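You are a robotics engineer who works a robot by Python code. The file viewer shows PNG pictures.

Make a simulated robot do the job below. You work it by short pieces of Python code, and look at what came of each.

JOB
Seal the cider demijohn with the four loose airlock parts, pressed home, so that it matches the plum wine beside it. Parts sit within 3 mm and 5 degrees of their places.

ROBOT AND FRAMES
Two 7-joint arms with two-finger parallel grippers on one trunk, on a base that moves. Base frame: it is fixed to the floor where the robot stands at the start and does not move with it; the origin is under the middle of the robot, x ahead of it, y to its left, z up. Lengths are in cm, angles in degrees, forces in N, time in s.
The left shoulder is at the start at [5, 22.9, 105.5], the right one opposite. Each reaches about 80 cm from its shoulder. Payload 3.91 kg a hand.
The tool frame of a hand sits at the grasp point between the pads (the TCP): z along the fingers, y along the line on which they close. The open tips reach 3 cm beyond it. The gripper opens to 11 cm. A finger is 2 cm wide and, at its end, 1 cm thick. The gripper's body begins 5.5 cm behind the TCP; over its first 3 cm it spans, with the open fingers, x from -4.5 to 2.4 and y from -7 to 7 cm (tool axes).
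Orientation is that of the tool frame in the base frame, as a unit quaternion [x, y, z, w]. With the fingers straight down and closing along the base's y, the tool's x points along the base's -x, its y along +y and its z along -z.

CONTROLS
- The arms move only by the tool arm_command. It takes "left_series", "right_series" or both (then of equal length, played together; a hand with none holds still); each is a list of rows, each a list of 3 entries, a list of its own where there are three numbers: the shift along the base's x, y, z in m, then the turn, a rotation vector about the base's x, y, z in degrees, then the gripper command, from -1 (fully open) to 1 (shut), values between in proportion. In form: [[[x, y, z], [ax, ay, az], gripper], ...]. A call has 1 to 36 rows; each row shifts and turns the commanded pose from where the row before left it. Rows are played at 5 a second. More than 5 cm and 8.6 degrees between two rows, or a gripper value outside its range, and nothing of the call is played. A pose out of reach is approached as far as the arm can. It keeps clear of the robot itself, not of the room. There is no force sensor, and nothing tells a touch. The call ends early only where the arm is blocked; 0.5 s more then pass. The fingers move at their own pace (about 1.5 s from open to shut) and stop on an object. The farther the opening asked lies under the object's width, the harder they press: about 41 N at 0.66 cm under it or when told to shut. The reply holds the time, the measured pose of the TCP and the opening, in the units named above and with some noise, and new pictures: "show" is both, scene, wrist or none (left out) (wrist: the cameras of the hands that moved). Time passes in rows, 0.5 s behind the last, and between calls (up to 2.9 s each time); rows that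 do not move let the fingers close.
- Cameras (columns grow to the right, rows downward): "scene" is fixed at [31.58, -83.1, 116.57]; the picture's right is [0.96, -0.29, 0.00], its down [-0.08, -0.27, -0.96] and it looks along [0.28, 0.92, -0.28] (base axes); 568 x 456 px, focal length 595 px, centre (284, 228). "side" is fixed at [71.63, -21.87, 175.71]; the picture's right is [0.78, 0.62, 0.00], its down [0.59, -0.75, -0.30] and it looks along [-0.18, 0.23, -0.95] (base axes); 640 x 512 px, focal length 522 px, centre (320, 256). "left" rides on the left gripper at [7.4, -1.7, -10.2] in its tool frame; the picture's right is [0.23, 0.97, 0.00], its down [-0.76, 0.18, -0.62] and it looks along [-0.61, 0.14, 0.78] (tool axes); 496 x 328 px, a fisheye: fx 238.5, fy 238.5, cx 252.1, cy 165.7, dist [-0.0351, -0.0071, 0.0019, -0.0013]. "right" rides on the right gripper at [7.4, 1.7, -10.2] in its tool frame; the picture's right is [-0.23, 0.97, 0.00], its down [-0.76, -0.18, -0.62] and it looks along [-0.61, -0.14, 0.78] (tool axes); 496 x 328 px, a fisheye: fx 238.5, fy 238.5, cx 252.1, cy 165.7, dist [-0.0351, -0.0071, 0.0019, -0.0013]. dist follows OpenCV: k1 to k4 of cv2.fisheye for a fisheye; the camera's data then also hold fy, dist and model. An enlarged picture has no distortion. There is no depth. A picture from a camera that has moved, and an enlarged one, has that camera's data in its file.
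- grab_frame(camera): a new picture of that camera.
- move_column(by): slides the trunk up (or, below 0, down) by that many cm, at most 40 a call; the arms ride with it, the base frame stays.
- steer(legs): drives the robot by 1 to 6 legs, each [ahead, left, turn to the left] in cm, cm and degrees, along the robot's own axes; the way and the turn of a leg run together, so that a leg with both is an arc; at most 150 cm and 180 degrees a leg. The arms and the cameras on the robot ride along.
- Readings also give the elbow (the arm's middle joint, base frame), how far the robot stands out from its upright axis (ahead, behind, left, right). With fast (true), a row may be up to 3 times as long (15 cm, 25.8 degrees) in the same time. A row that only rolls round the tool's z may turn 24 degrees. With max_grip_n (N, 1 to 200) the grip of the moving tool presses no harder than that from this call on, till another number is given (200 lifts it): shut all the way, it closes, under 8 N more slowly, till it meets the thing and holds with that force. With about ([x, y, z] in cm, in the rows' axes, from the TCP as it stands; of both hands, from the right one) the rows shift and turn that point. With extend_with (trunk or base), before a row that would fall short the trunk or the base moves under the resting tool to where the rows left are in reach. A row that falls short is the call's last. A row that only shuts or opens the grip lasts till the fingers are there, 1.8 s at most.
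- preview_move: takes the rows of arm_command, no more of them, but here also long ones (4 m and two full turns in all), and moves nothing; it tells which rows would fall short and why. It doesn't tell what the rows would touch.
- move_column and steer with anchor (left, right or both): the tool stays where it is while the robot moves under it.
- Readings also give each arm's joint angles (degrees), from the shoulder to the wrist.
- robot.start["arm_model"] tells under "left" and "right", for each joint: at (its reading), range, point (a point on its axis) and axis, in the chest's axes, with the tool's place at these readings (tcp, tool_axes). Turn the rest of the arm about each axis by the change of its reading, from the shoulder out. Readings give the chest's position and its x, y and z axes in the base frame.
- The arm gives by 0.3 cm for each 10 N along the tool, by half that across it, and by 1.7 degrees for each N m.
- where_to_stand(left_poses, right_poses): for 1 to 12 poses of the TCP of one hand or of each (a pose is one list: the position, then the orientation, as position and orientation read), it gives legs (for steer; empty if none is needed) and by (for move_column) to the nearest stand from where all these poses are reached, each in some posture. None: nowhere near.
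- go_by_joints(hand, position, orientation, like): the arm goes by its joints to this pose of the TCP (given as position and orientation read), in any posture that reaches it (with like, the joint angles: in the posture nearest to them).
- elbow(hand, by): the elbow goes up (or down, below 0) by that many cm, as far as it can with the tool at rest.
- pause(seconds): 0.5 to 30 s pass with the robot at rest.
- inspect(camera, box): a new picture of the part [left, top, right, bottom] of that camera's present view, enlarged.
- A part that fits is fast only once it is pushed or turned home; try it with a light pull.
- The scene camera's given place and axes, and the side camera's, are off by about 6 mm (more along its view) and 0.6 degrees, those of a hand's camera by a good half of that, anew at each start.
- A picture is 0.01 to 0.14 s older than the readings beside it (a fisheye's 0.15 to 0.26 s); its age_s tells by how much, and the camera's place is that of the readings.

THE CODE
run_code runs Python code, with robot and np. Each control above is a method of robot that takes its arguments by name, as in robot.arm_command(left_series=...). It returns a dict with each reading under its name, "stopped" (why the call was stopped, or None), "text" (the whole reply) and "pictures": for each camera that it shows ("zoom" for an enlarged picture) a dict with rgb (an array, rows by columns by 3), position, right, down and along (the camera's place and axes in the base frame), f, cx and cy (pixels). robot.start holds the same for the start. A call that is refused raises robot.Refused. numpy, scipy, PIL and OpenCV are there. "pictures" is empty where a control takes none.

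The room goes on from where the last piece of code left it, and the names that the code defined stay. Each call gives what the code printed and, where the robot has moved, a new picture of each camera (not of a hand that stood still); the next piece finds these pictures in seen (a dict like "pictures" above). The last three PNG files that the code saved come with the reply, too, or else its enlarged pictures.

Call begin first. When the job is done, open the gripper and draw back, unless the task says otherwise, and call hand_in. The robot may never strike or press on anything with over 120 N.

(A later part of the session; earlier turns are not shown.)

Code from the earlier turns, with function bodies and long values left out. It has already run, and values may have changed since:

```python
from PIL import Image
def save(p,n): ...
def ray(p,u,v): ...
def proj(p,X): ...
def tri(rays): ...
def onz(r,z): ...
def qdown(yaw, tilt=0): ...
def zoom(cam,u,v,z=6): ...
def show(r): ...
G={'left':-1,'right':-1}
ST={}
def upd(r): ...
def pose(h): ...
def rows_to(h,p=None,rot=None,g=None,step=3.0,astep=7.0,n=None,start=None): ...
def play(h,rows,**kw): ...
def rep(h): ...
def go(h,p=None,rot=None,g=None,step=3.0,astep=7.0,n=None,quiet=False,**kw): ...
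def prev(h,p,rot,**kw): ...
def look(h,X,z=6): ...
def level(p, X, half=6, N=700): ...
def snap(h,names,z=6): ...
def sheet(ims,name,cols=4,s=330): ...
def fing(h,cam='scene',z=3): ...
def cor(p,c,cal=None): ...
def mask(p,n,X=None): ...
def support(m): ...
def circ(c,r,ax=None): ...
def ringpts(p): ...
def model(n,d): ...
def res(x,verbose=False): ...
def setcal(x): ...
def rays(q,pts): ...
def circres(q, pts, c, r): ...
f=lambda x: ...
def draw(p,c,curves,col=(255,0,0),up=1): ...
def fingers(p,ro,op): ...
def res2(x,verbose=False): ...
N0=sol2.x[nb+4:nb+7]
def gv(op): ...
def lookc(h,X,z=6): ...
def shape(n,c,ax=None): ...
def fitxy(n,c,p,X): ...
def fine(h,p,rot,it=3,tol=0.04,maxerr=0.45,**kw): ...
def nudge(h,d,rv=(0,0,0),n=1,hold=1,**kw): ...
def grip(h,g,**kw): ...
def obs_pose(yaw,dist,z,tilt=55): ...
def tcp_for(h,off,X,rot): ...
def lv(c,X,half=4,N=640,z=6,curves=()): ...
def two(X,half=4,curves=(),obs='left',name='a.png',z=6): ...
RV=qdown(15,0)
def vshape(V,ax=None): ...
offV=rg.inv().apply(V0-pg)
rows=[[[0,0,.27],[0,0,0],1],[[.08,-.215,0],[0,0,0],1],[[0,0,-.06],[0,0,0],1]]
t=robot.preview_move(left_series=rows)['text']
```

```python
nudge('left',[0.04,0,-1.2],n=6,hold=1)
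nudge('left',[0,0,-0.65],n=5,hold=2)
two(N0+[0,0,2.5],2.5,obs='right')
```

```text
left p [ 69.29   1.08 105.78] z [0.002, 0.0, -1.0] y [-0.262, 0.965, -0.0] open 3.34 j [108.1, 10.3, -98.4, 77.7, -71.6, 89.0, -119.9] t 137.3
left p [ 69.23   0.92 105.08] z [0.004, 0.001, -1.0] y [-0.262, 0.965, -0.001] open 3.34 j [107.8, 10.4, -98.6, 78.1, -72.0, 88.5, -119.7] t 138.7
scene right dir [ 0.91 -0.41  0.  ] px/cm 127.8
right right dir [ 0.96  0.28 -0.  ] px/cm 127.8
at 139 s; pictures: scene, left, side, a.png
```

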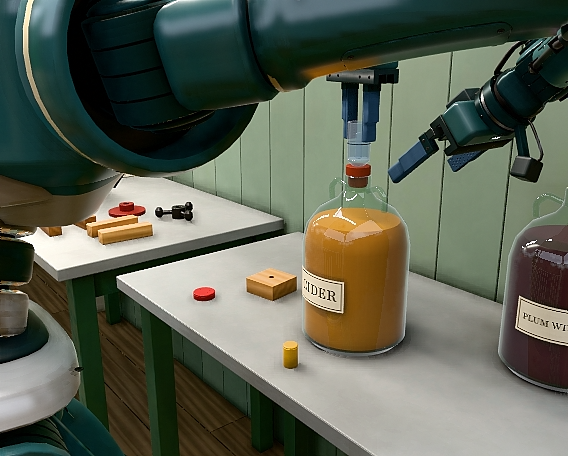

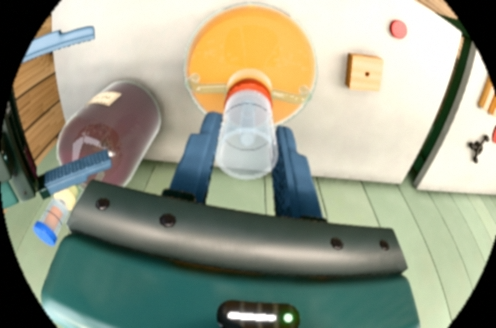

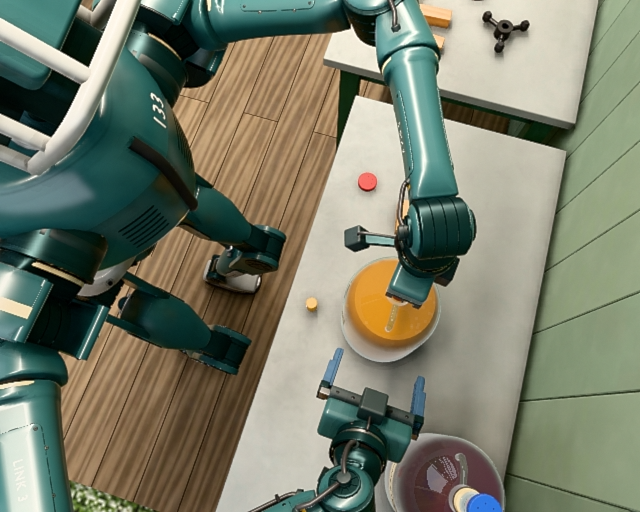

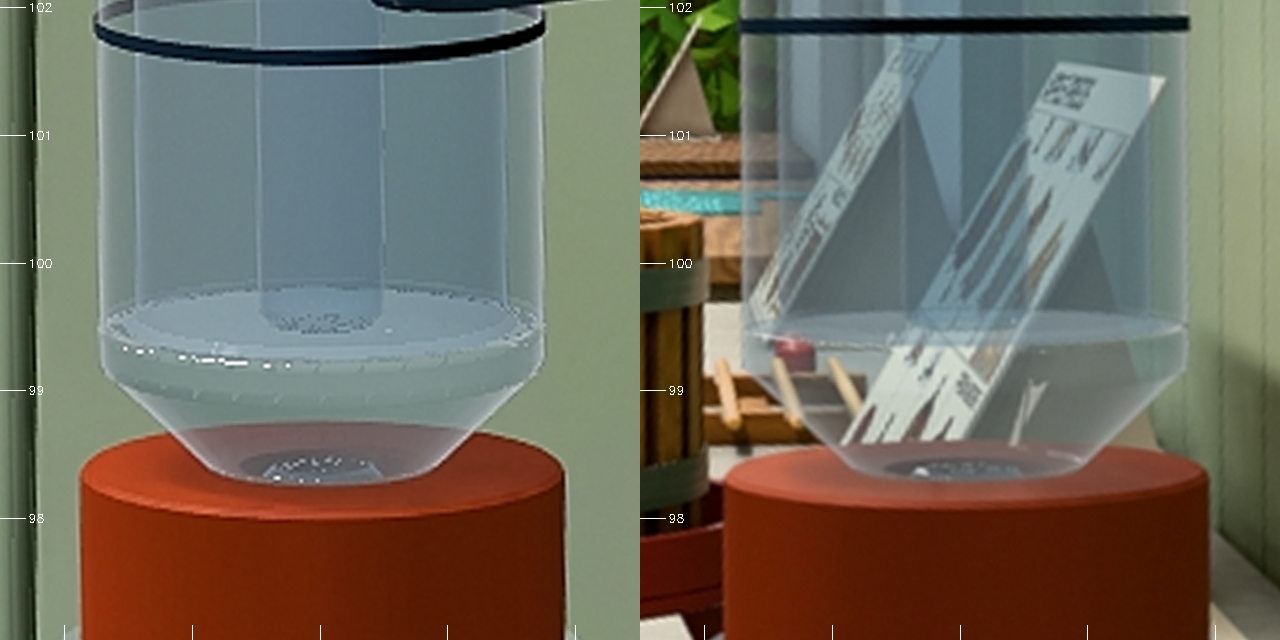

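```python
nudge('left',[0,0,-0.45],n=3,hold=3)
a=lv('scene',N0+[0,0,2.5],3.5)
nudge('left',[0,0,0.73],n=4,hold=2)
nudge('left',[0,0,0.17],n=2,hold=2)
b=lv('scene',N0+[0,0,2.5],3.5)
Image.fromarray(np.hstack([a,b])).save('a.png')
```

```text
left p [ 69.23   0.92 105.08] z [0.004, 0.001, -1.0] y [-0.262, 0.965, -0.001] open 3.34 j [107.7, 10.4, -98.6, 78.0, -72.1, 88.6, -119.7] t 140.0
scene right dir [ 0.91 -0.41  0.  ] px/cm 91.3
left p [ 69.23   0.93 105.09] z [0.004, 0.001, -1.0] y [-0.26, 0.966, -0.001] open 3.34 j [107.7, 10.5, -98.5, 78.1, -72.0, 88.6, -119.6] t 141.3
left p [ 69.38   0.97 105.43] z [0.004, 0.001, -1.0] y [-0.26, 0.966, -0.001] open 3.34 j [107.9, 10.5, -98.4, 78.0, -71.9, 88.8, -119.7] t 142.2
scene right dir [ 0.91 -0.41  0.  ] px/cm 91.3
at 142 s; pictures: scene, side, a.png
```

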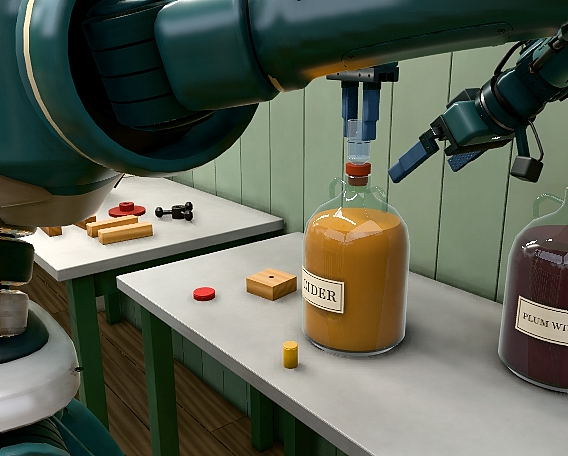

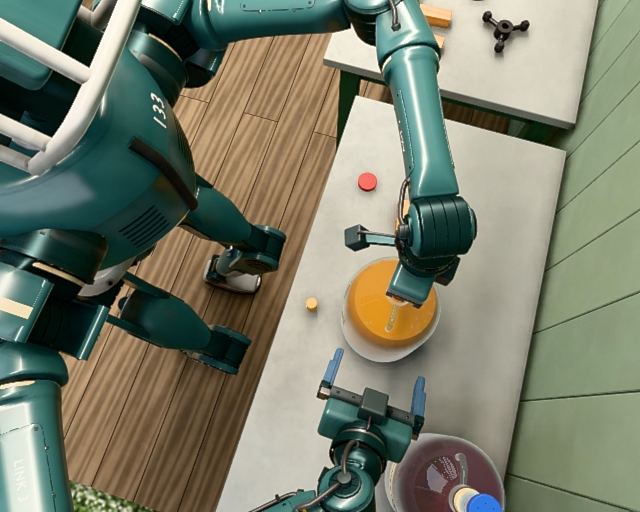

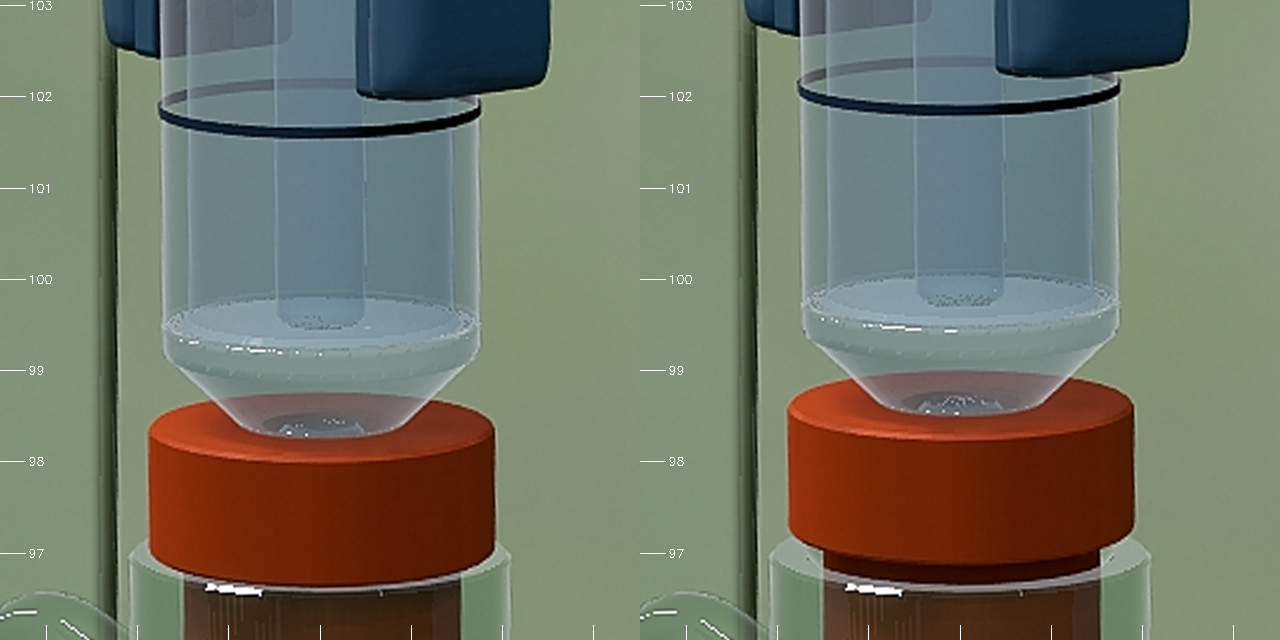

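```python
def strip(X=N0+[0,0,1.0],half=2.5,N=400):
    return level(cor(lookc('scene',X),'scene'),X,half,N)
ims=[strip()]
nudge('left',[0,0,-0.35],n=3,hold=2);ims.append(strip())
nudge('left',[0,0,-0.8],n=4,hold=4);ims.append(strip())
nudge('left',[0,0,0.85],n=5,hold=2);ims.append(strip())
nudge('left',[0,0,0.1],n=2,hold=2);ims.append(strip())
nudge('left',[0,0,0.06],n=2,hold=2);ims.append(strip())
sheet(ims,'a.png',3,400)
def redtop(im):
    c=im[:,100:130].astype(float);m=((c[...,0]-c[...,1])/(c[...,0]+10)>0.4).mean(1);return np.argmax(m>.5)
print([redtop(i) for i in ims])
```

```text
left p [ 69.28   0.91 105.32] z [0.004, 0.001, -1.0] y [-0.26, 0.966, -0.001] open 3.34 j [107.7, 10.5, -98.5, 78.1, -72.1, 88.6, -119.6] t 143.3
left p [ 69.29   0.9  105.32] z [-0.0, 0.002, -1.0] y [-0.258, 0.966, 0.002] open 3.34 j [107.5, 10.2, -98.4, 77.6, -72.2, 88.9, -120.1] t 145.0
left p [ 69.3    0.91 105.32] z [-0.0, 0.002, -1.0] y [-0.258, 0.966, 0.002] open 3.34 j [107.5, 10.3, -98.3, 77.8, -72.2, 88.9, -120.0] t 146.5
left p [ 69.3    0.91 105.32] z [-0.0, 0.002, -1.0] y [-0.258, 0.966, 0.002] open 3.34 j [107.5, 10.4, -98.3, 77.8, -72.1, 88.9, -120.0] t 147.4
left p [ 69.3    0.91 105.32] z [0.0, 0.0, -1.0] y [-0.258, 0.966, 0.0] open 3.34 j [107.5, 10.4, -98.3, 77.8, -72.1, 88.9, -120.0] t 148.3
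[np.int64(141), np.int64(159), np.int64(159), np.int64(159), np.int64(159), np.int64(159)]
at 148 s; pictures: scene, side, a.png
```

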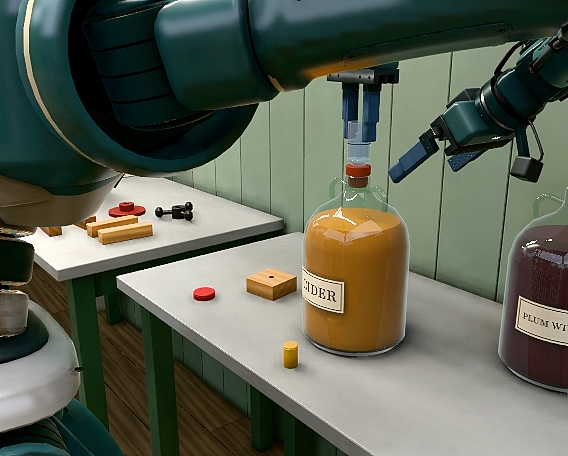

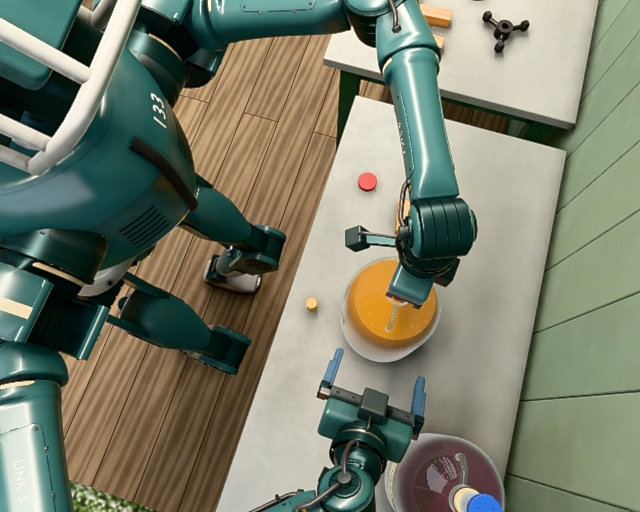

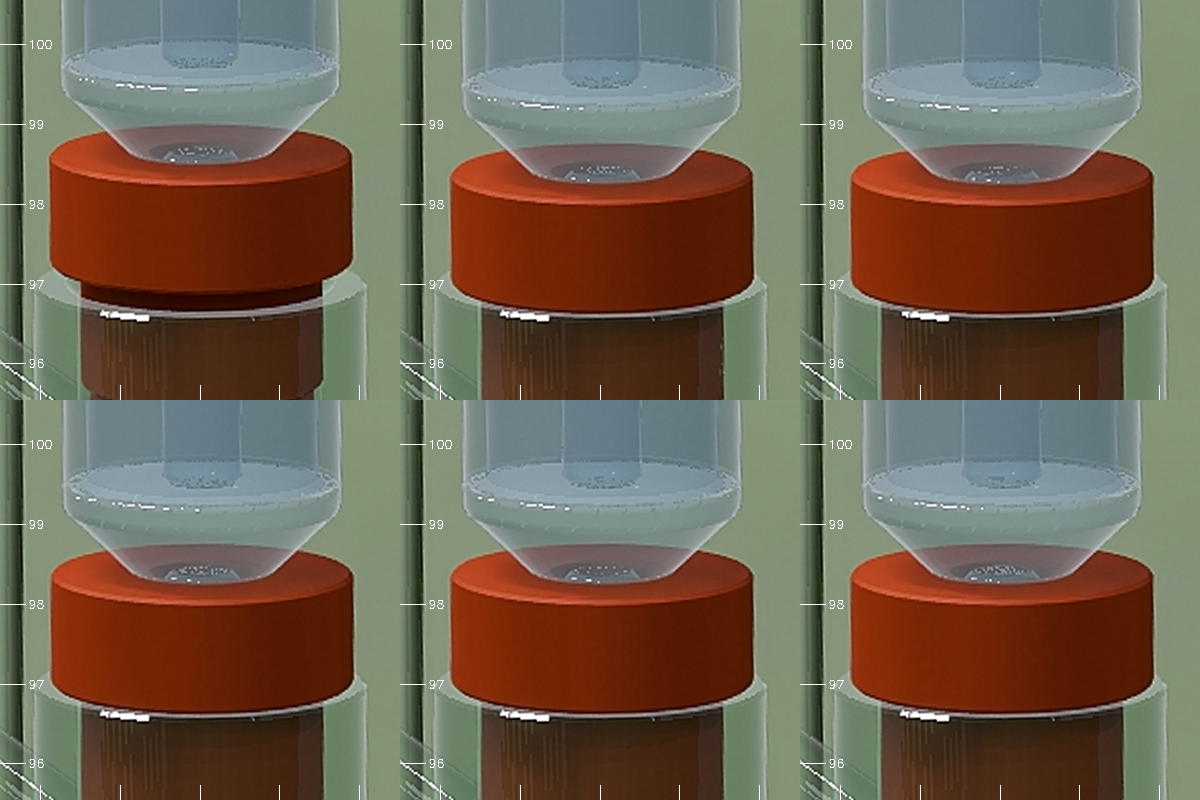

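```python
X=N0+[0,0,4]
nudge('left',[0,0,0.035],n=1,hold=2)
a=lv('right',X,3.5)
grip('left',gv(4.2));upd(robot.pause(seconds=.6));rep('left')
b=lv('right',X,3.5)
Image.fromarray(np.hstack([a,b])).save('a.png')
```

```text
left p [ 69.36   0.93 105.41] z [-0.0, 0.002, -1.0] y [-0.258, 0.966, 0.002] open 3.34 j [107.6, 10.4, -98.2, 77.8, -72.1, 89.0, -120.0] t 149.0
right right dir [ 0.96  0.28 -0.  ] px/cm 91.3
left p [ 69.36   0.93 105.42] z [-0.0, 0.002, -1.0] y [-0.258, 0.966, 0.002] open 4.23 j [107.6, 10.3, -98.2, 77.8, -72.1, 89.0, -120.0] t 150.0
left p [ 69.36   0.92 105.42] z [-0.0, 0.002, -1.0] y [-0.258, 0.966, 0.002] open 4.23 j [107.6, 10.3, -98.2, 77.8, -72.1, 89.0, -120.0] t 150.6
right right dir [ 0.96  0.28 -0.  ] px/cm 91.3
at 151 s; pictures: scene, left, side, a.png
```

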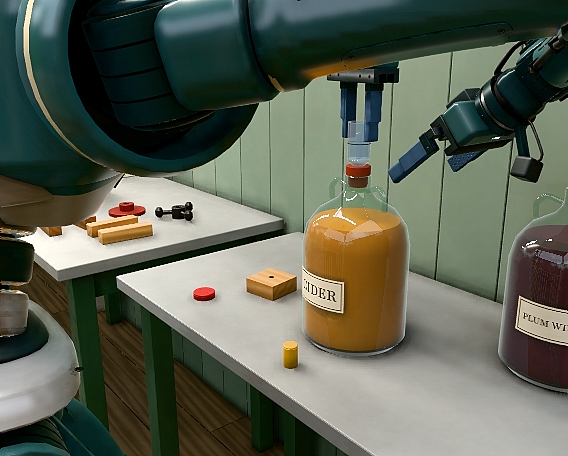

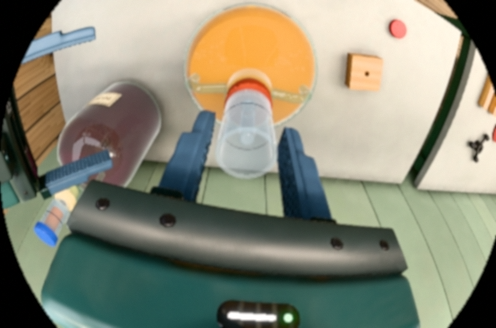

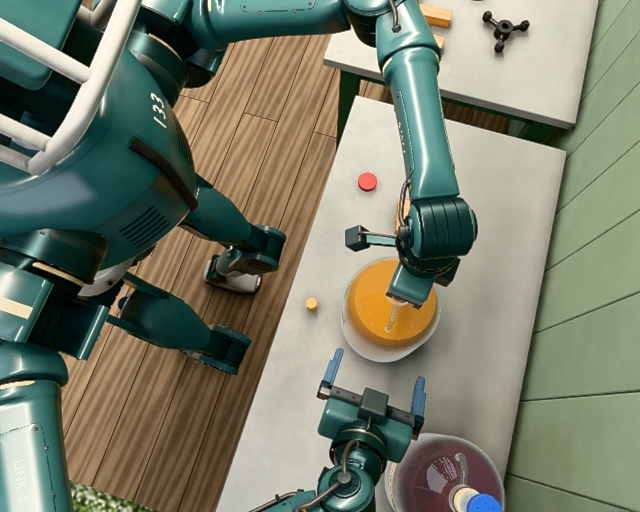

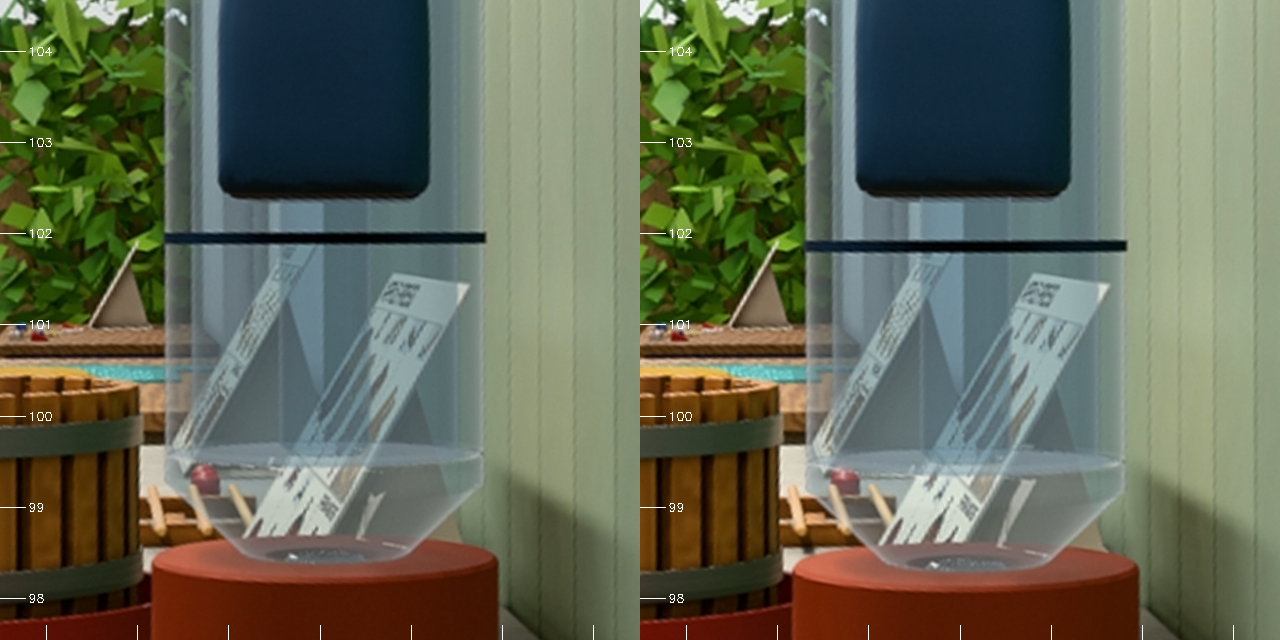

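```python
def ringz():
    X=N0+[0,0,3.0];im=level(cor(lookc('scene',X),'scene'),X,3,600).astype(float)
    col=im[60:200,240:300].mean((1,2));j=col.argmin();w=np.clip(np.median(col)-col[j-10:j+11],0,None)
    z=X[2]+3-(60+j-10+(w*np.arange(21)).sum()/w.sum())/599*6
    c=im[400:520,150:180];m=((c[...,0]-c[...,1])/(c[...,0]+10)).mean(1);k=np.argmax(m>.25);k=k-1+(.25-m[k-1])/(m[k]-m[k-1])
    return np.array([z,X[2]+3-(400+k)/599*6])
def qn(h,dz,n=1,hold=2): return play(h,[[[0,0,dz/100/n],[0,0,0],G[h]]]*n+[[[0,0,0],[0,0,0],G[h]]]*hold)
z0=ringz();print(z0)
grip('left',1,max_grip_n=35);upd(robot.pause(seconds=.6));print('gripped',(ringz()-z0).round(3).tolist())
c=0
for i in range(4):
    qn('left',0.03);c+=.03;print(round(c,2),(ringz()-z0).round(3).tolist())
qn('left',-c-1.0,n=6,hold=5);c=-1.0;print(round(c,2),(ringz()-z0).round(3).tolist())
qn('left',1.0,n=6,hold=3);c=0;print(round(c,2),(ringz()-z0).round(3).tolist())
for i in range(10):
    qn('left',0.03);c+=.03;d=ringz()-z0;print(round(c,2),d.round(3).tolist())
    if d[0]>0.08: break
```

```text
[101.61  98.64]
left p [ 69.36   0.93 105.42] z [-0.0, 0.002, -1.0] y [-0.258, 0.966, 0.002] open 3.33 j [107.6, 10.3, -98.2, 77.8, -72.1, 89.0, -120.0] t 151.8
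gripped [0.005, -0.001]
0.03 [0.005, -0.001]
0.06 [0.086, 0.075]
0.09 [0.055, 0.046]
0.12 [0.147, 0.134]
-1.0 [-0.005, -0.003]
0 [0.01, -0.002]
0.03 [0.006, -0.005]
0.06 [0.005, -0.005]
0.09 [0.005, -0.005]
0.12 [0.089, 0.08]
at 162 s; pictures: scene, left, side, 335_zoom.png, 337_zoom.png, 339_zoom.png
```

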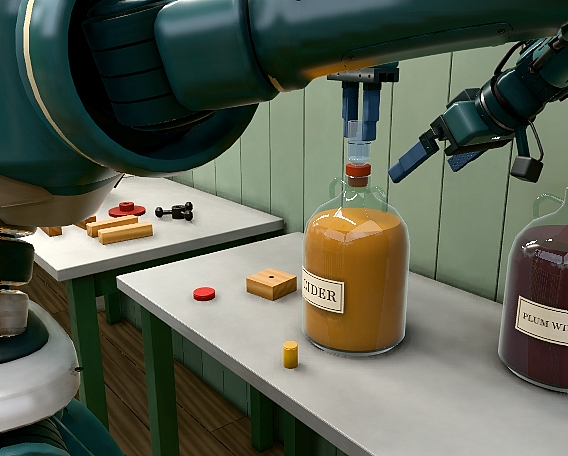

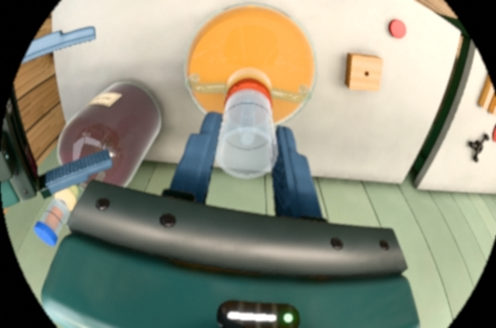

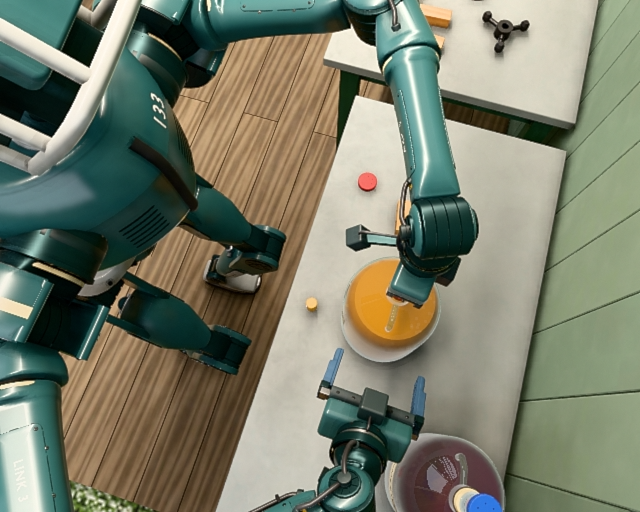

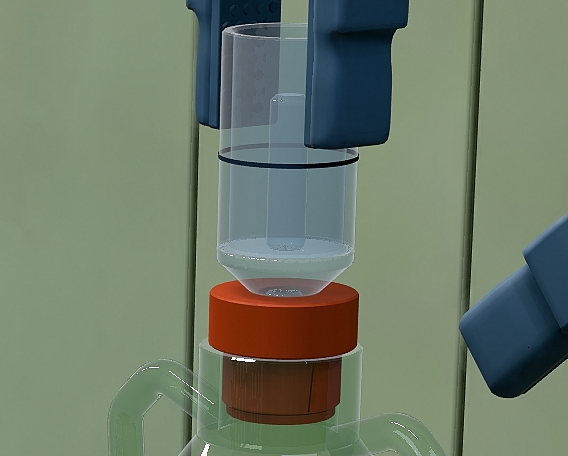

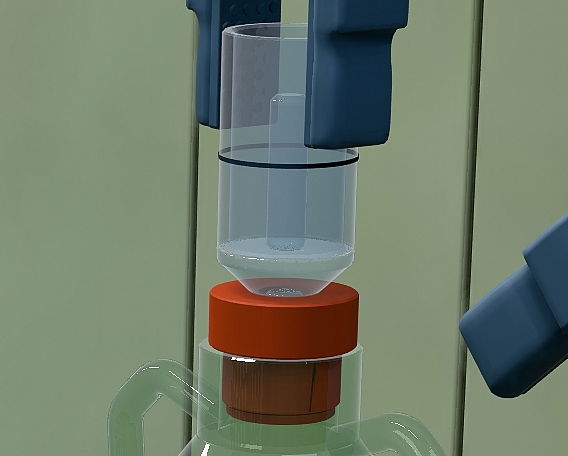

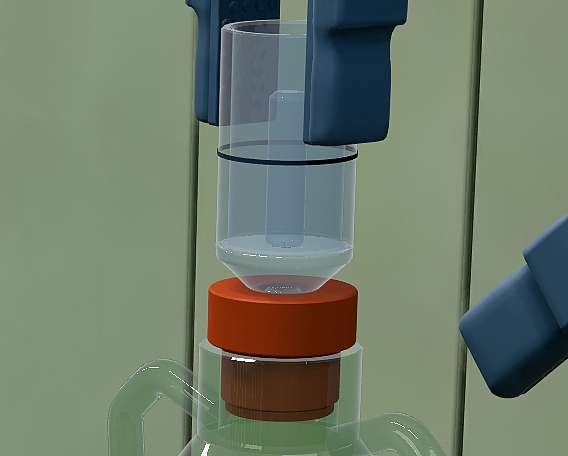

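```python
def gq(h,g,**kw): return play(h,[[[0,0,0],[0,0,0],g]]*3,**kw)
def lightpull(h,F,w,lift=0.5,meas=None):
    meas=meas or (lambda:(ringz()-z0).round(3).tolist())
    gq(h,gv(w+0.6),max_grip_n=35);gq(h,1,max_grip_n=F)
    for i in range(3): qn(h,0,hold=3)
    o=ST[h+'_opening'];m0=meas();qn(h,lift,n=5,hold=2);m1=meas()
    qn(h,-lift,n=3,hold=1) if m1[0]-m0[0]>lift*.5 else None
    gq(h,gv(w+0.6),max_grip_n=35)
    qn(h,-lift,n=3,hold=1) if m1[0]-m0[0]<=lift*.5 else None
    print('F',F,'opening',o,'before',m0,'lifted',m1,'after',meas())
qn('left',-0.12)
lightpull('left',1,3.5)
gq('left',1,max_grip_n=35);qn('left',0,hold=3)
qn('left',-1.0,n=6,hold=5);qn('left',0.9,n=6,hold=2)
gq('left',gv(4.1));qn('left',0.1)
lightpull('left',1,3.5)
save(lookc('scene',N0+[0,0,3]),'a.png')
```

```text
F 1 opening 3.36 before [0.008, 0.009] lifted [0.478, 0.335] after [0.004, 0.004]
F 1 opening 3.4 before [0.004, 0.003] lifted [0.481, 0.337] after [0.004, 0.004]
at 189 s; pictures: scene, left, side, a.png
```

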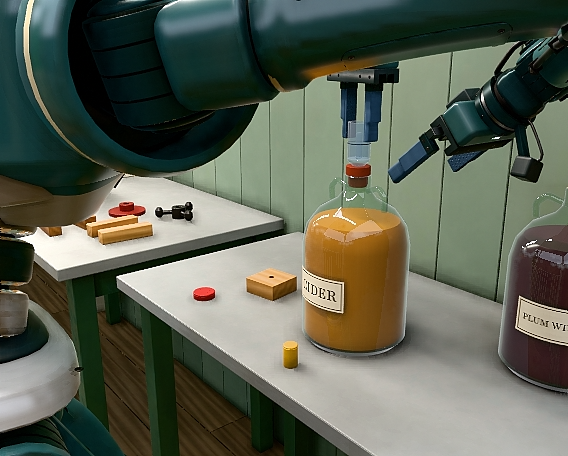

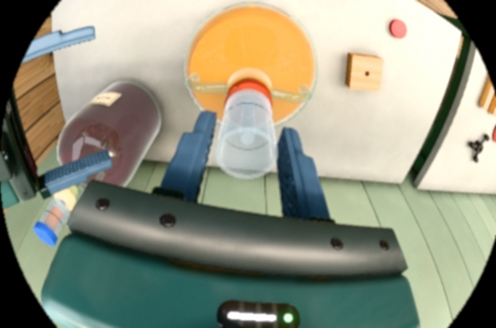

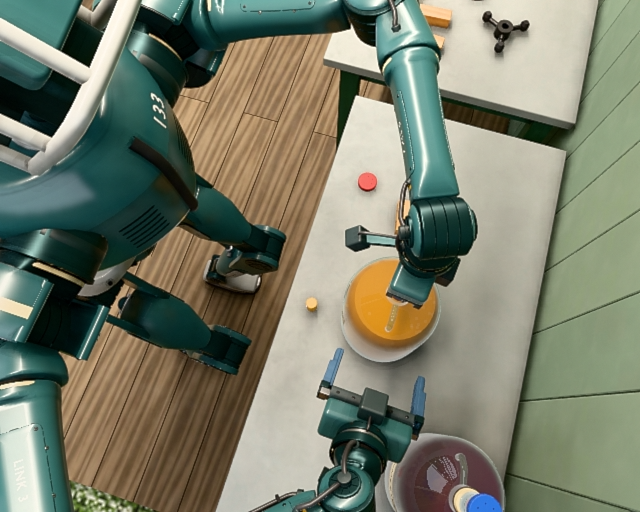

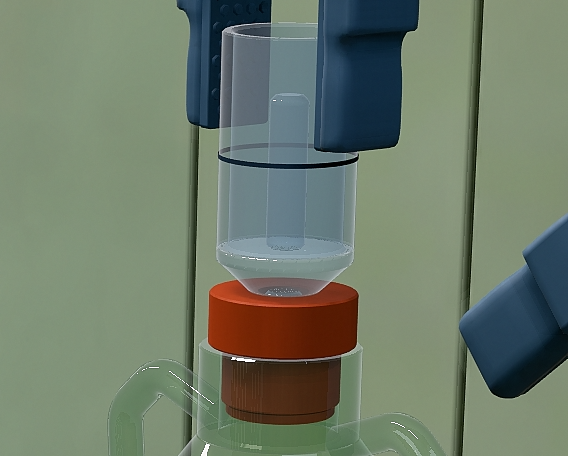

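```python
gq('left',gv(5.2),max_grip_n=40)
nudge('left',[0,0,-3.0],n=5,hold=1)
nudge('left',[0,0,-1.95],n=5,hold=2)
two(N0+[0,0,4.5],5.5,obs='right',z=4)
```

```text
left p [ 69.36   0.93 102.2 ] z [0.002, 0.0, -1.0] y [-0.256, 0.967, -0.0] open 5.19 j [105.1, 10.6, -100.2, 79.3, -74.1, 85.7, -119.1] t 191.2
left p [ 69.35   0.92 100.44] z [0.002, 0.0, -1.0] y [-0.256, 0.967, -0.0] open 5.19 j [103.4, 10.6, -101.2, 79.9, -75.6, 84.0, -118.7] t 192.7
scene right dir [ 0.91 -0.41  0.  ] px/cm 58.1
right right dir [ 0.96  0.28 -0.  ] px/cm 58.1
at 193 s; pictures: scene, left, side, a.png
```

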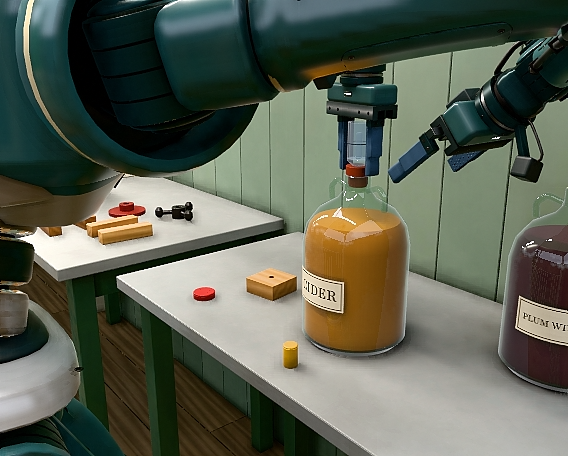

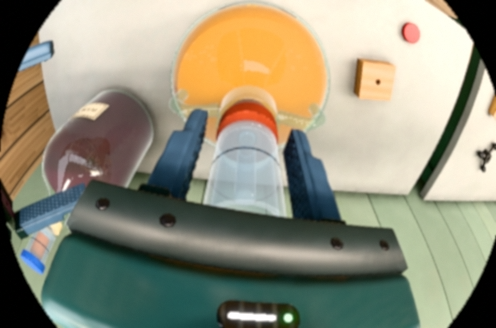

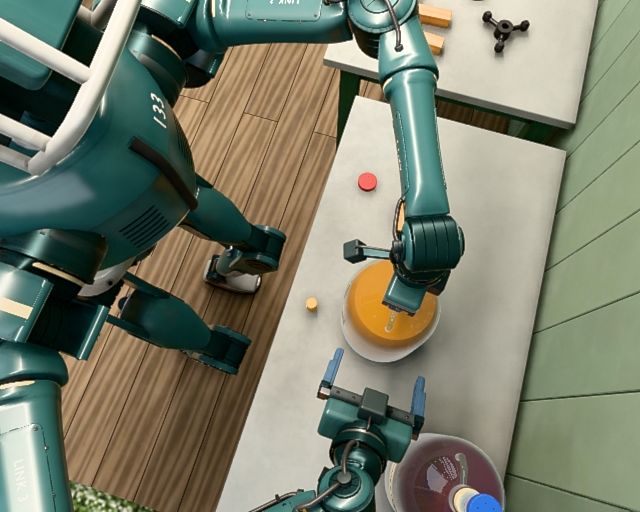

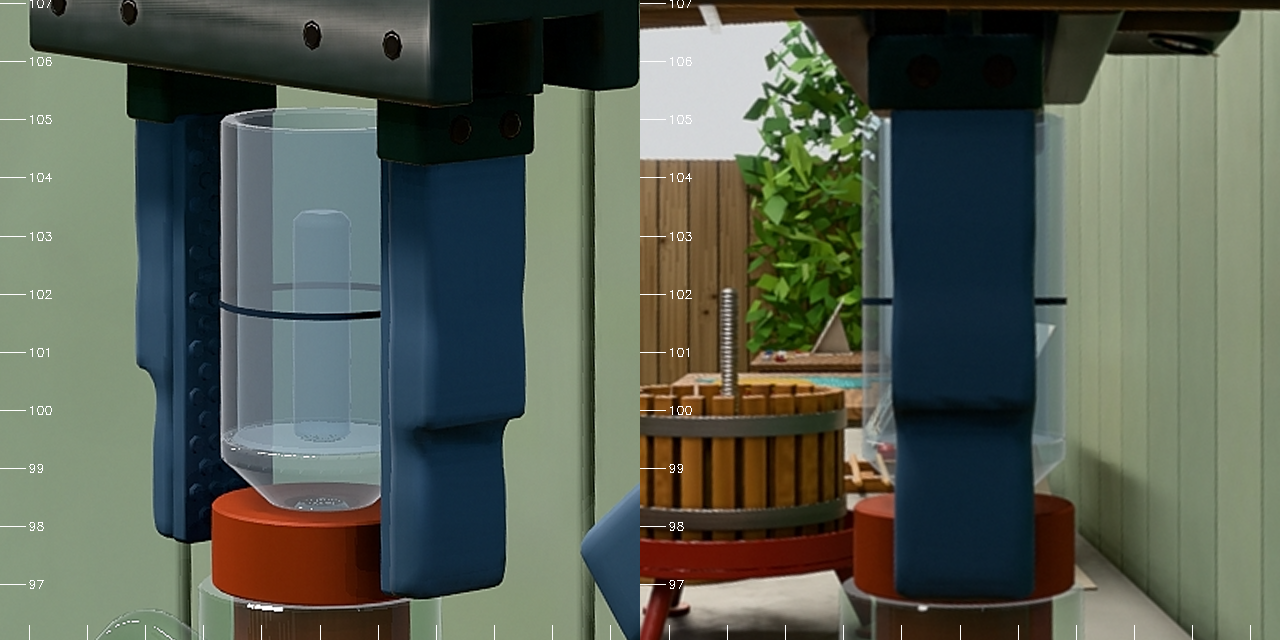

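```python
def ringz():
    X=N0+[0,0,3.0];im=level(cor(lookc('scene',X),'scene'),X,3,600).astype(float)
    col=im[40:200,240:300].mean((1,2));j=col.argmin();w=np.clip(np.median(col)-col[j-10:j+11],0,None)
    z=X[2]+3-(40+j-10+(w*np.arange(21)).sum()/w.sum())/599*6
    c=im[360:520,150:180];m=((c[...,0]-c[...,1])/(c[...,0]+10)).mean(1);k=np.argmax(m>.25);k=k-1+(.25-m[k-1])/(m[k]-m[k-1])
    return np.array([z,X[2]+3-(360+k)/599*6])
gq('left',gv(4.3));gq('left',1,max_grip_n=40);qn('left',0,hold=3);rep('left');print(ringz()-z0)
ims=[strip()]
qn('left',-0.95,n=6,hold=6);rep('left');print(ringz()-z0);ims.append(strip())
qn('left',0.85,n=6,hold=2);gq('left',gv(4.4));qn('left',0.1);rep('left');print(ringz()-z0);ims.append(strip())
lightpull('left',1,3.8)
sheet(ims,'a.png',3,400)
```

```text
left p [ 69.35   0.92 100.45] z [0.002, 0.0, -1.0] y [-0.256, 0.967, -0.0] open 3.62 j [103.4, 10.6, -101.2, 79.9, -75.6, 84.0, -118.7] t 195.6
[0.   0.03]
left p [ 69.3    0.91 100.45] z [0.004, 0.002, -1.0] y [-0.256, 0.967, 0.001] open 3.62 j [103.2, 10.6, -101.1, 79.8, -75.7, 84.1, -118.8] t 198.1
[0.   0.04]
left p [ 69.2    0.87 100.45] z [-0.002, -0.0, -1.0] y [-0.258, 0.966, 0.0] open 4.4 j [103.7, 10.6, -101.8, 80.1, -74.9, 83.5, -118.9] t 201.5
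[0.01 0.04]
F 1 opening 3.7 before [0.007, 0.041] lifted [0.007, 0.046] after [0.007, 0.047]
at 210 s; pictures: scene, left, side, a.png
```

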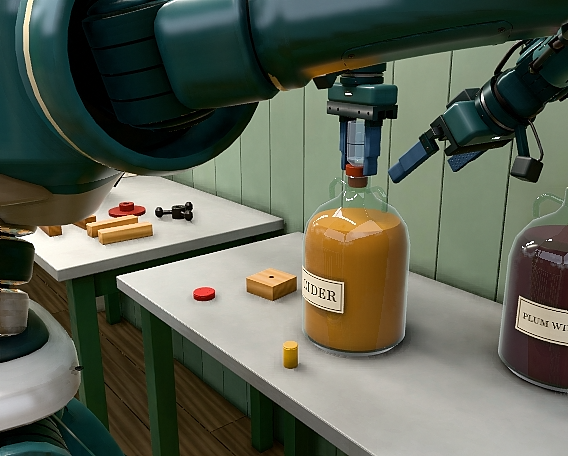

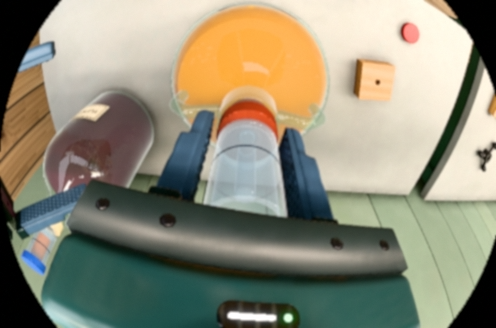

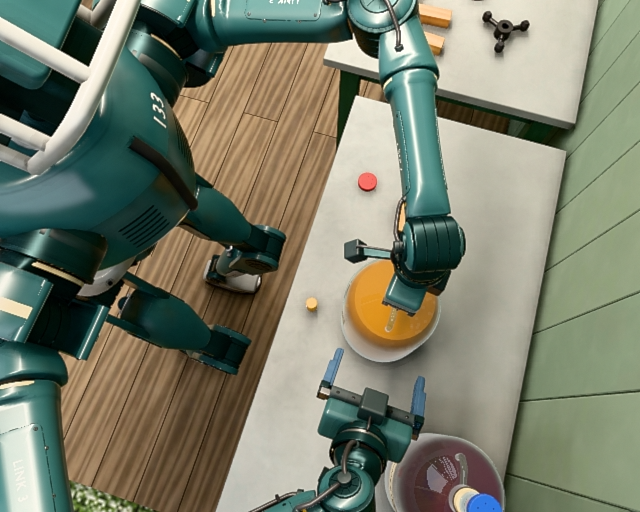

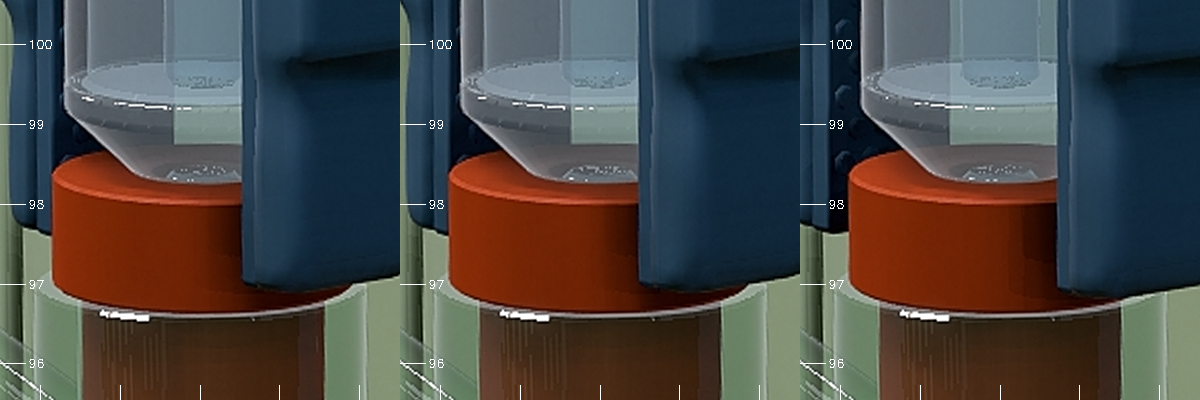

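```python
def edges():
    X=N0+[0,0,3.0];im=level(cor(lookc('scene',X),'scene'),X,3,600).astype(float)
    c=im[520:560];m=((c[...,0]-c[...,1])/(c[...,0]+10)).mean(0);k=np.nonzero(m>.25)[0]
    l=k[0]-1+(.25-m[k[0]-1])/(m[k[0]]-m[k[0]-1]);r_=k[-1]+(m[k[-1]]-.25)/(m[k[-1]]-m[k[-1]+1])
    return round(((l+r_)/2-299.5)/599*6,3)
gq('left',gv(5.2))
nudge('left',[0,0,5.0],n=6,hold=2)
print('bung centre',edges(),ringz()-z0)
lightpull('left',1,3.5)
print('bung centre',edges(),ringz()-z0)
two(N0+[0,0,3.5],4.5,obs='right',z=5)
```

```text
left p [ 69.41   1.02 105.34] z [-0.004, -0.001, -1.0] y [-0.252, 0.968, 0.001] open 5.18 j [107.5, 10.3, -98.5, 77.5, -71.8, 88.9, -120.5] t 212.8
bung centre -0.004 [0.01 0.02]
F 1 opening 3.39 before [0.008, 0.015] lifted [0.452, 0.443] after [-0.003, -0.001]
bung centre 0.019 [-0. -0.]
scene right dir [ 0.91 -0.41  0.  ] px/cm 71.0
right right dir [ 0.96  0.28 -0.  ] px/cm 71.0
at 222 s; pictures: scene, left, side, a.png
```

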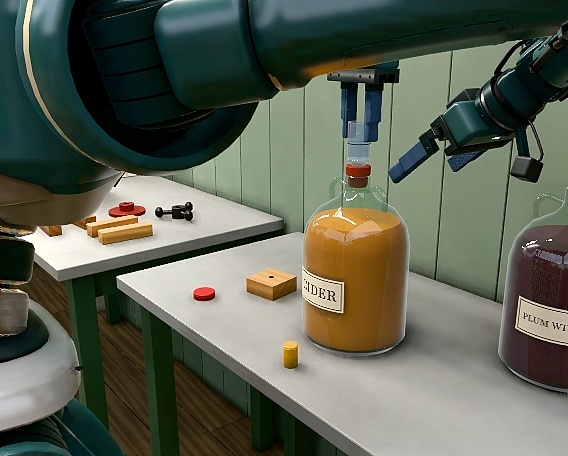

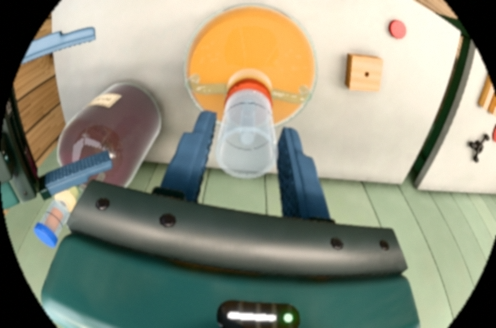

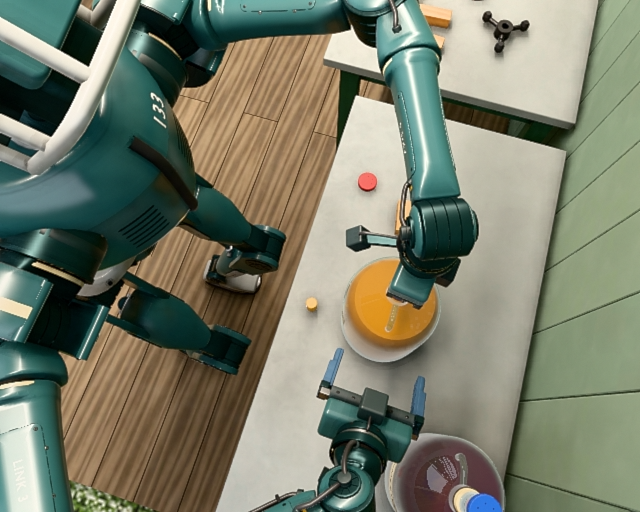

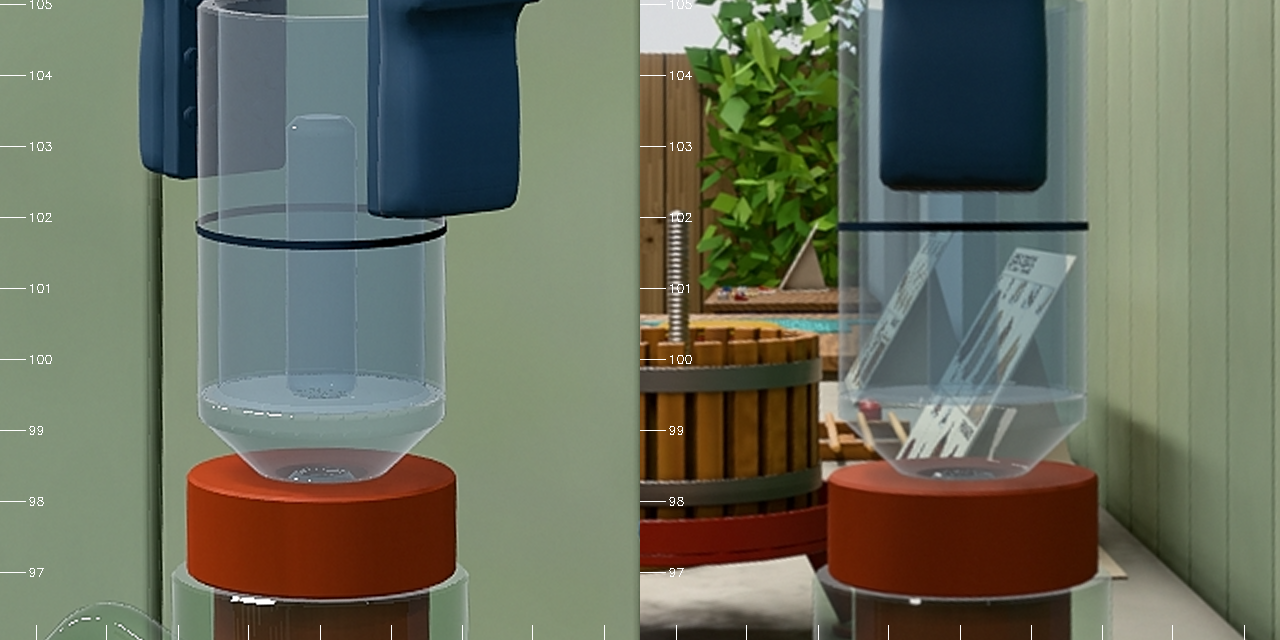

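```python
def sig():
    v=np.mean([[edges(),*(ringz()-z0)] for _ in range(2)],0);return v[[1,2,0]].round(3).tolist()
gq('left',gv(5.2))
nudge('left',[0,0,-4.95],n=7,hold=2)
lightpull('left',2,3.8,lift=0.4)
gq('left',1,max_grip_n=40);qn('left',0,hold=3)
qn('left',-0.8,n=6,hold=4);qn('left',0.7,n=6,hold=2);gq('left',gv(4.4));qn('left',0.1)
lightpull('left',2,3.8,lift=0.4)
gq('left',gv(5.2));nudge('left',[0,0,4.95],n=7,hold=2)
print('ring z, bung z, bung centre',sig())
save(lookc('scene',N0+[0,0,3]),'a.png')
```

```text
left p [ 69.33   1.03 100.42] z [-0.006, -0.001, -1.0] y [-0.256, 0.967, 0.001] open 5.2 j [104.1, 10.4, -102.0, 79.5, -74.3, 83.7, -119.5] t 224.4
F 2 opening 3.68 before [0.0, 0.036] lifted [0.322, 0.35] after [-0.001, 0.045]
F 2 opening 3.67 before [0.007, 0.043] lifted [0.353, 0.364] after [-0.001, 0.039]
left p [ 69.46   1.07 105.3 ] z [0.0, 0.0, -1.0] y [-0.252, 0.968, 0.0] open 5.18 j [107.8, 10.4, -98.6, 77.8, -71.8, 88.7, -120.4] t 251.6
ring z, bung z, bung centre [-0.001, 0.009, -0.014]
at 252 s; pictures: scene, left, side, a.png
```

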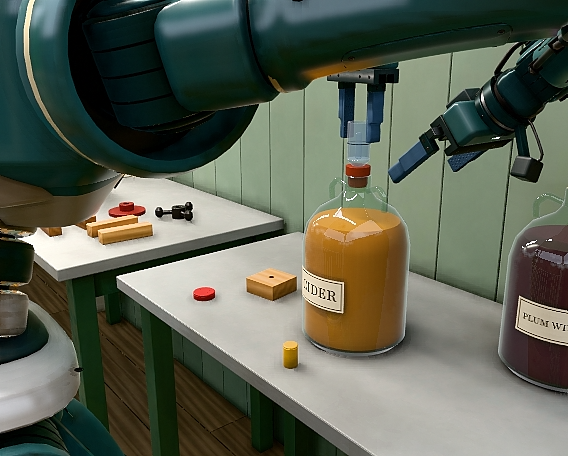

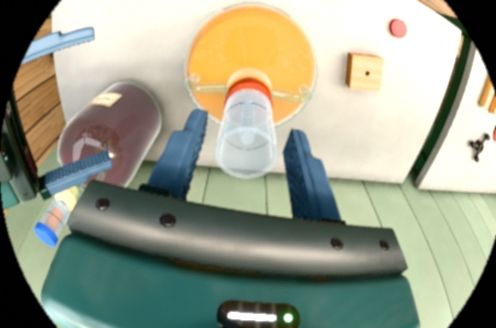

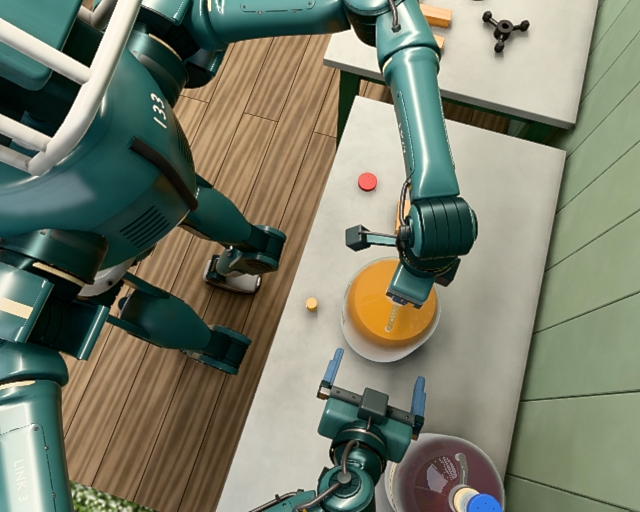

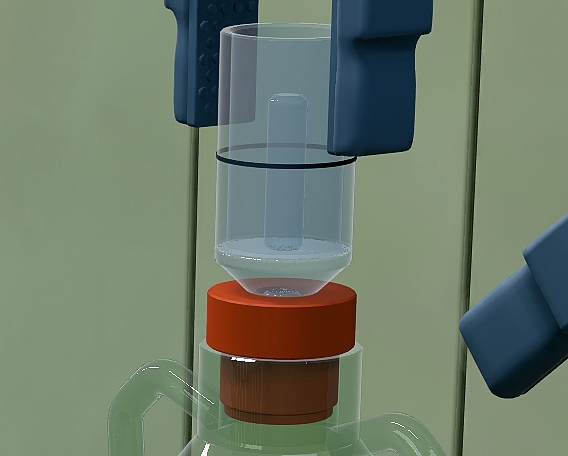

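```python
nudge('left',[-0.05,-0.05,-4.9],n=7,hold=2)
gq('left',1,max_grip_n=60);qn('left',0,hold=3);rep('left');p0=pose('left')[0]
ims=[strip()]
r=qn('left',-1.0,n=5,hold=1);rep('left')
r=qn('left',-0.5,n=4,hold=4);rep('left');print((ringz()-z0).round(3));ims.append(strip())
stopped=r['stopped']
if not stopped:
    qn('left',1.35,n=7,hold=2)
gq('left',gv(4.4));
if not stopped: qn('left',0.15)
rep('left');print((ringz()-z0).round(3).tolist());ims.append(strip())
sheet(ims,'a.png',3,400)
```

```text
left p [ 69.2    0.85 100.47] z [0.0, 0.0, -1.0] y [-0.252, 0.968, 0.0] open 5.18 j [104.5, 10.6, -102.2, 80.2, -74.2, 83.3, -119.1] t 253.5
left p [ 69.19   0.86 100.47] z [0.0, 0.0, -1.0] y [-0.254, 0.967, 0.0] open 3.57 j [104.5, 10.6, -102.2, 80.2, -74.2, 83.3, -119.0] t 255.6
left p [ 69.18   0.88 100.48] z [0.002, 0.002, -1.0] y [-0.254, 0.967, 0.002] open 3.57 j [104.3, 10.5, -102.2, 80.0, -74.5, 83.3, -119.1] t 256.9
left p [ 69.17   0.88 100.47] z [0.006, 0.001, -1.0] y [-0.252, 0.968, -0.001] open 3.6 j [104.3, 10.6, -102.2, 80.1, -74.7, 83.2, -119.1] t 258.6
[0.01 0.03]
left p [ 69.19   0.79 100.53] z [-0.004, 0.003, -1.0] y [-0.252, 0.968, 0.004] open 4.38 j [104.4, 10.4, -102.0, 79.9, -74.3, 83.8, -119.2] t 262.2
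[0.007, 0.045]
at 262 s; pictures: scene, left, side, a.png
```

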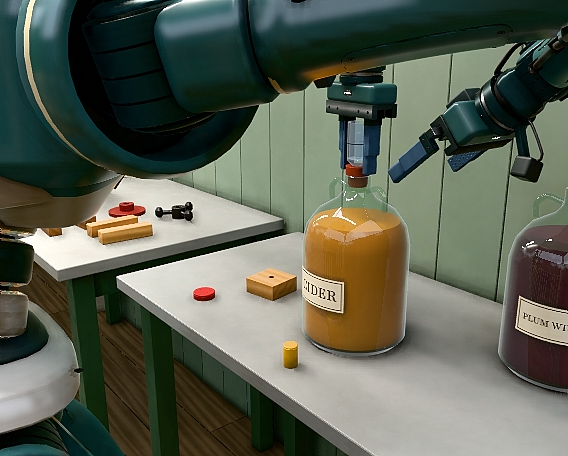

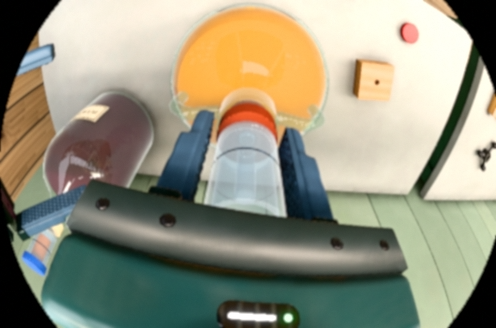

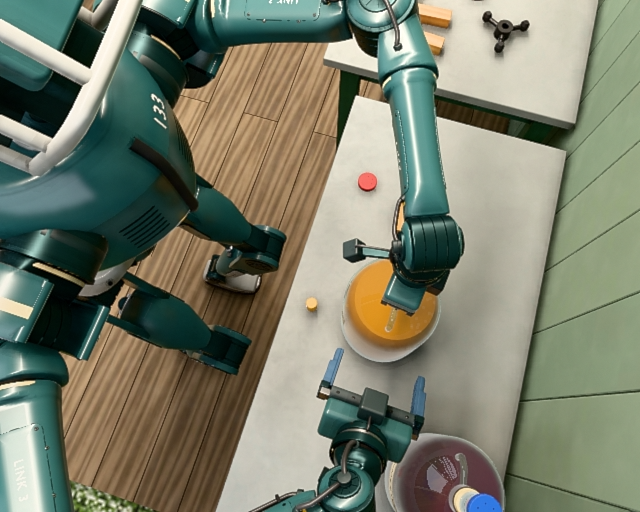

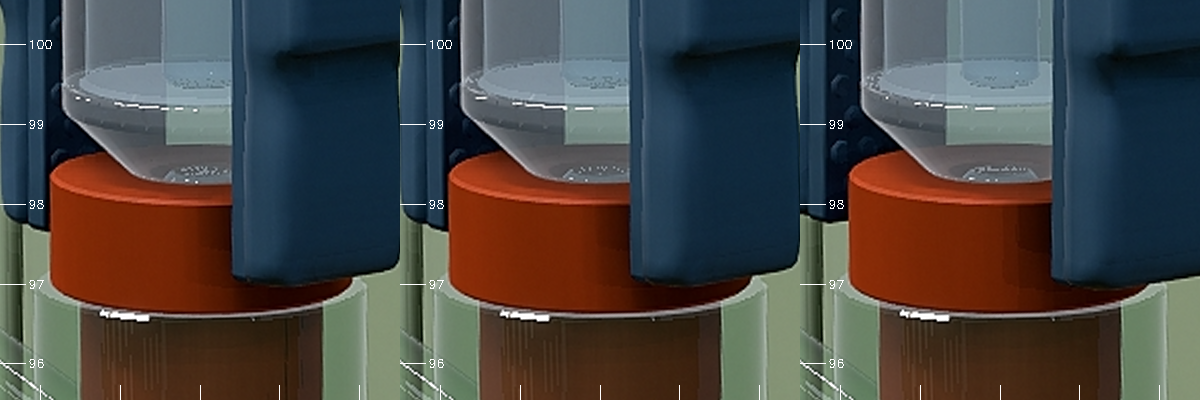

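```python
nudge('left',[0.08,0.08,-0.08],n=1,hold=2)
lightpull('left',1,3.8,lift=0.4)
lightpull('left',2,3.8,lift=0.4)
save(lookc('left',N0+[0,0,1.5],4),'a.png')
```

```text
left p [ 69.4    1.03 100.39] z [-0.004, 0.003, -1.0] y [-0.252, 0.968, 0.004] open 4.38 j [104.2, 10.3, -102.1, 79.5, -74.4, 83.8, -119.4] t 262.9
F 1 opening 3.67 before [0.007, 0.039] lifted [0.371, 0.309] after [-0.003, 0.041]
F 2 opening 3.65 before [-0.003, 0.031] lifted [0.308, 0.331] after [-0.003, 0.039]
at 280 s; pictures: scene, side, a.png
```

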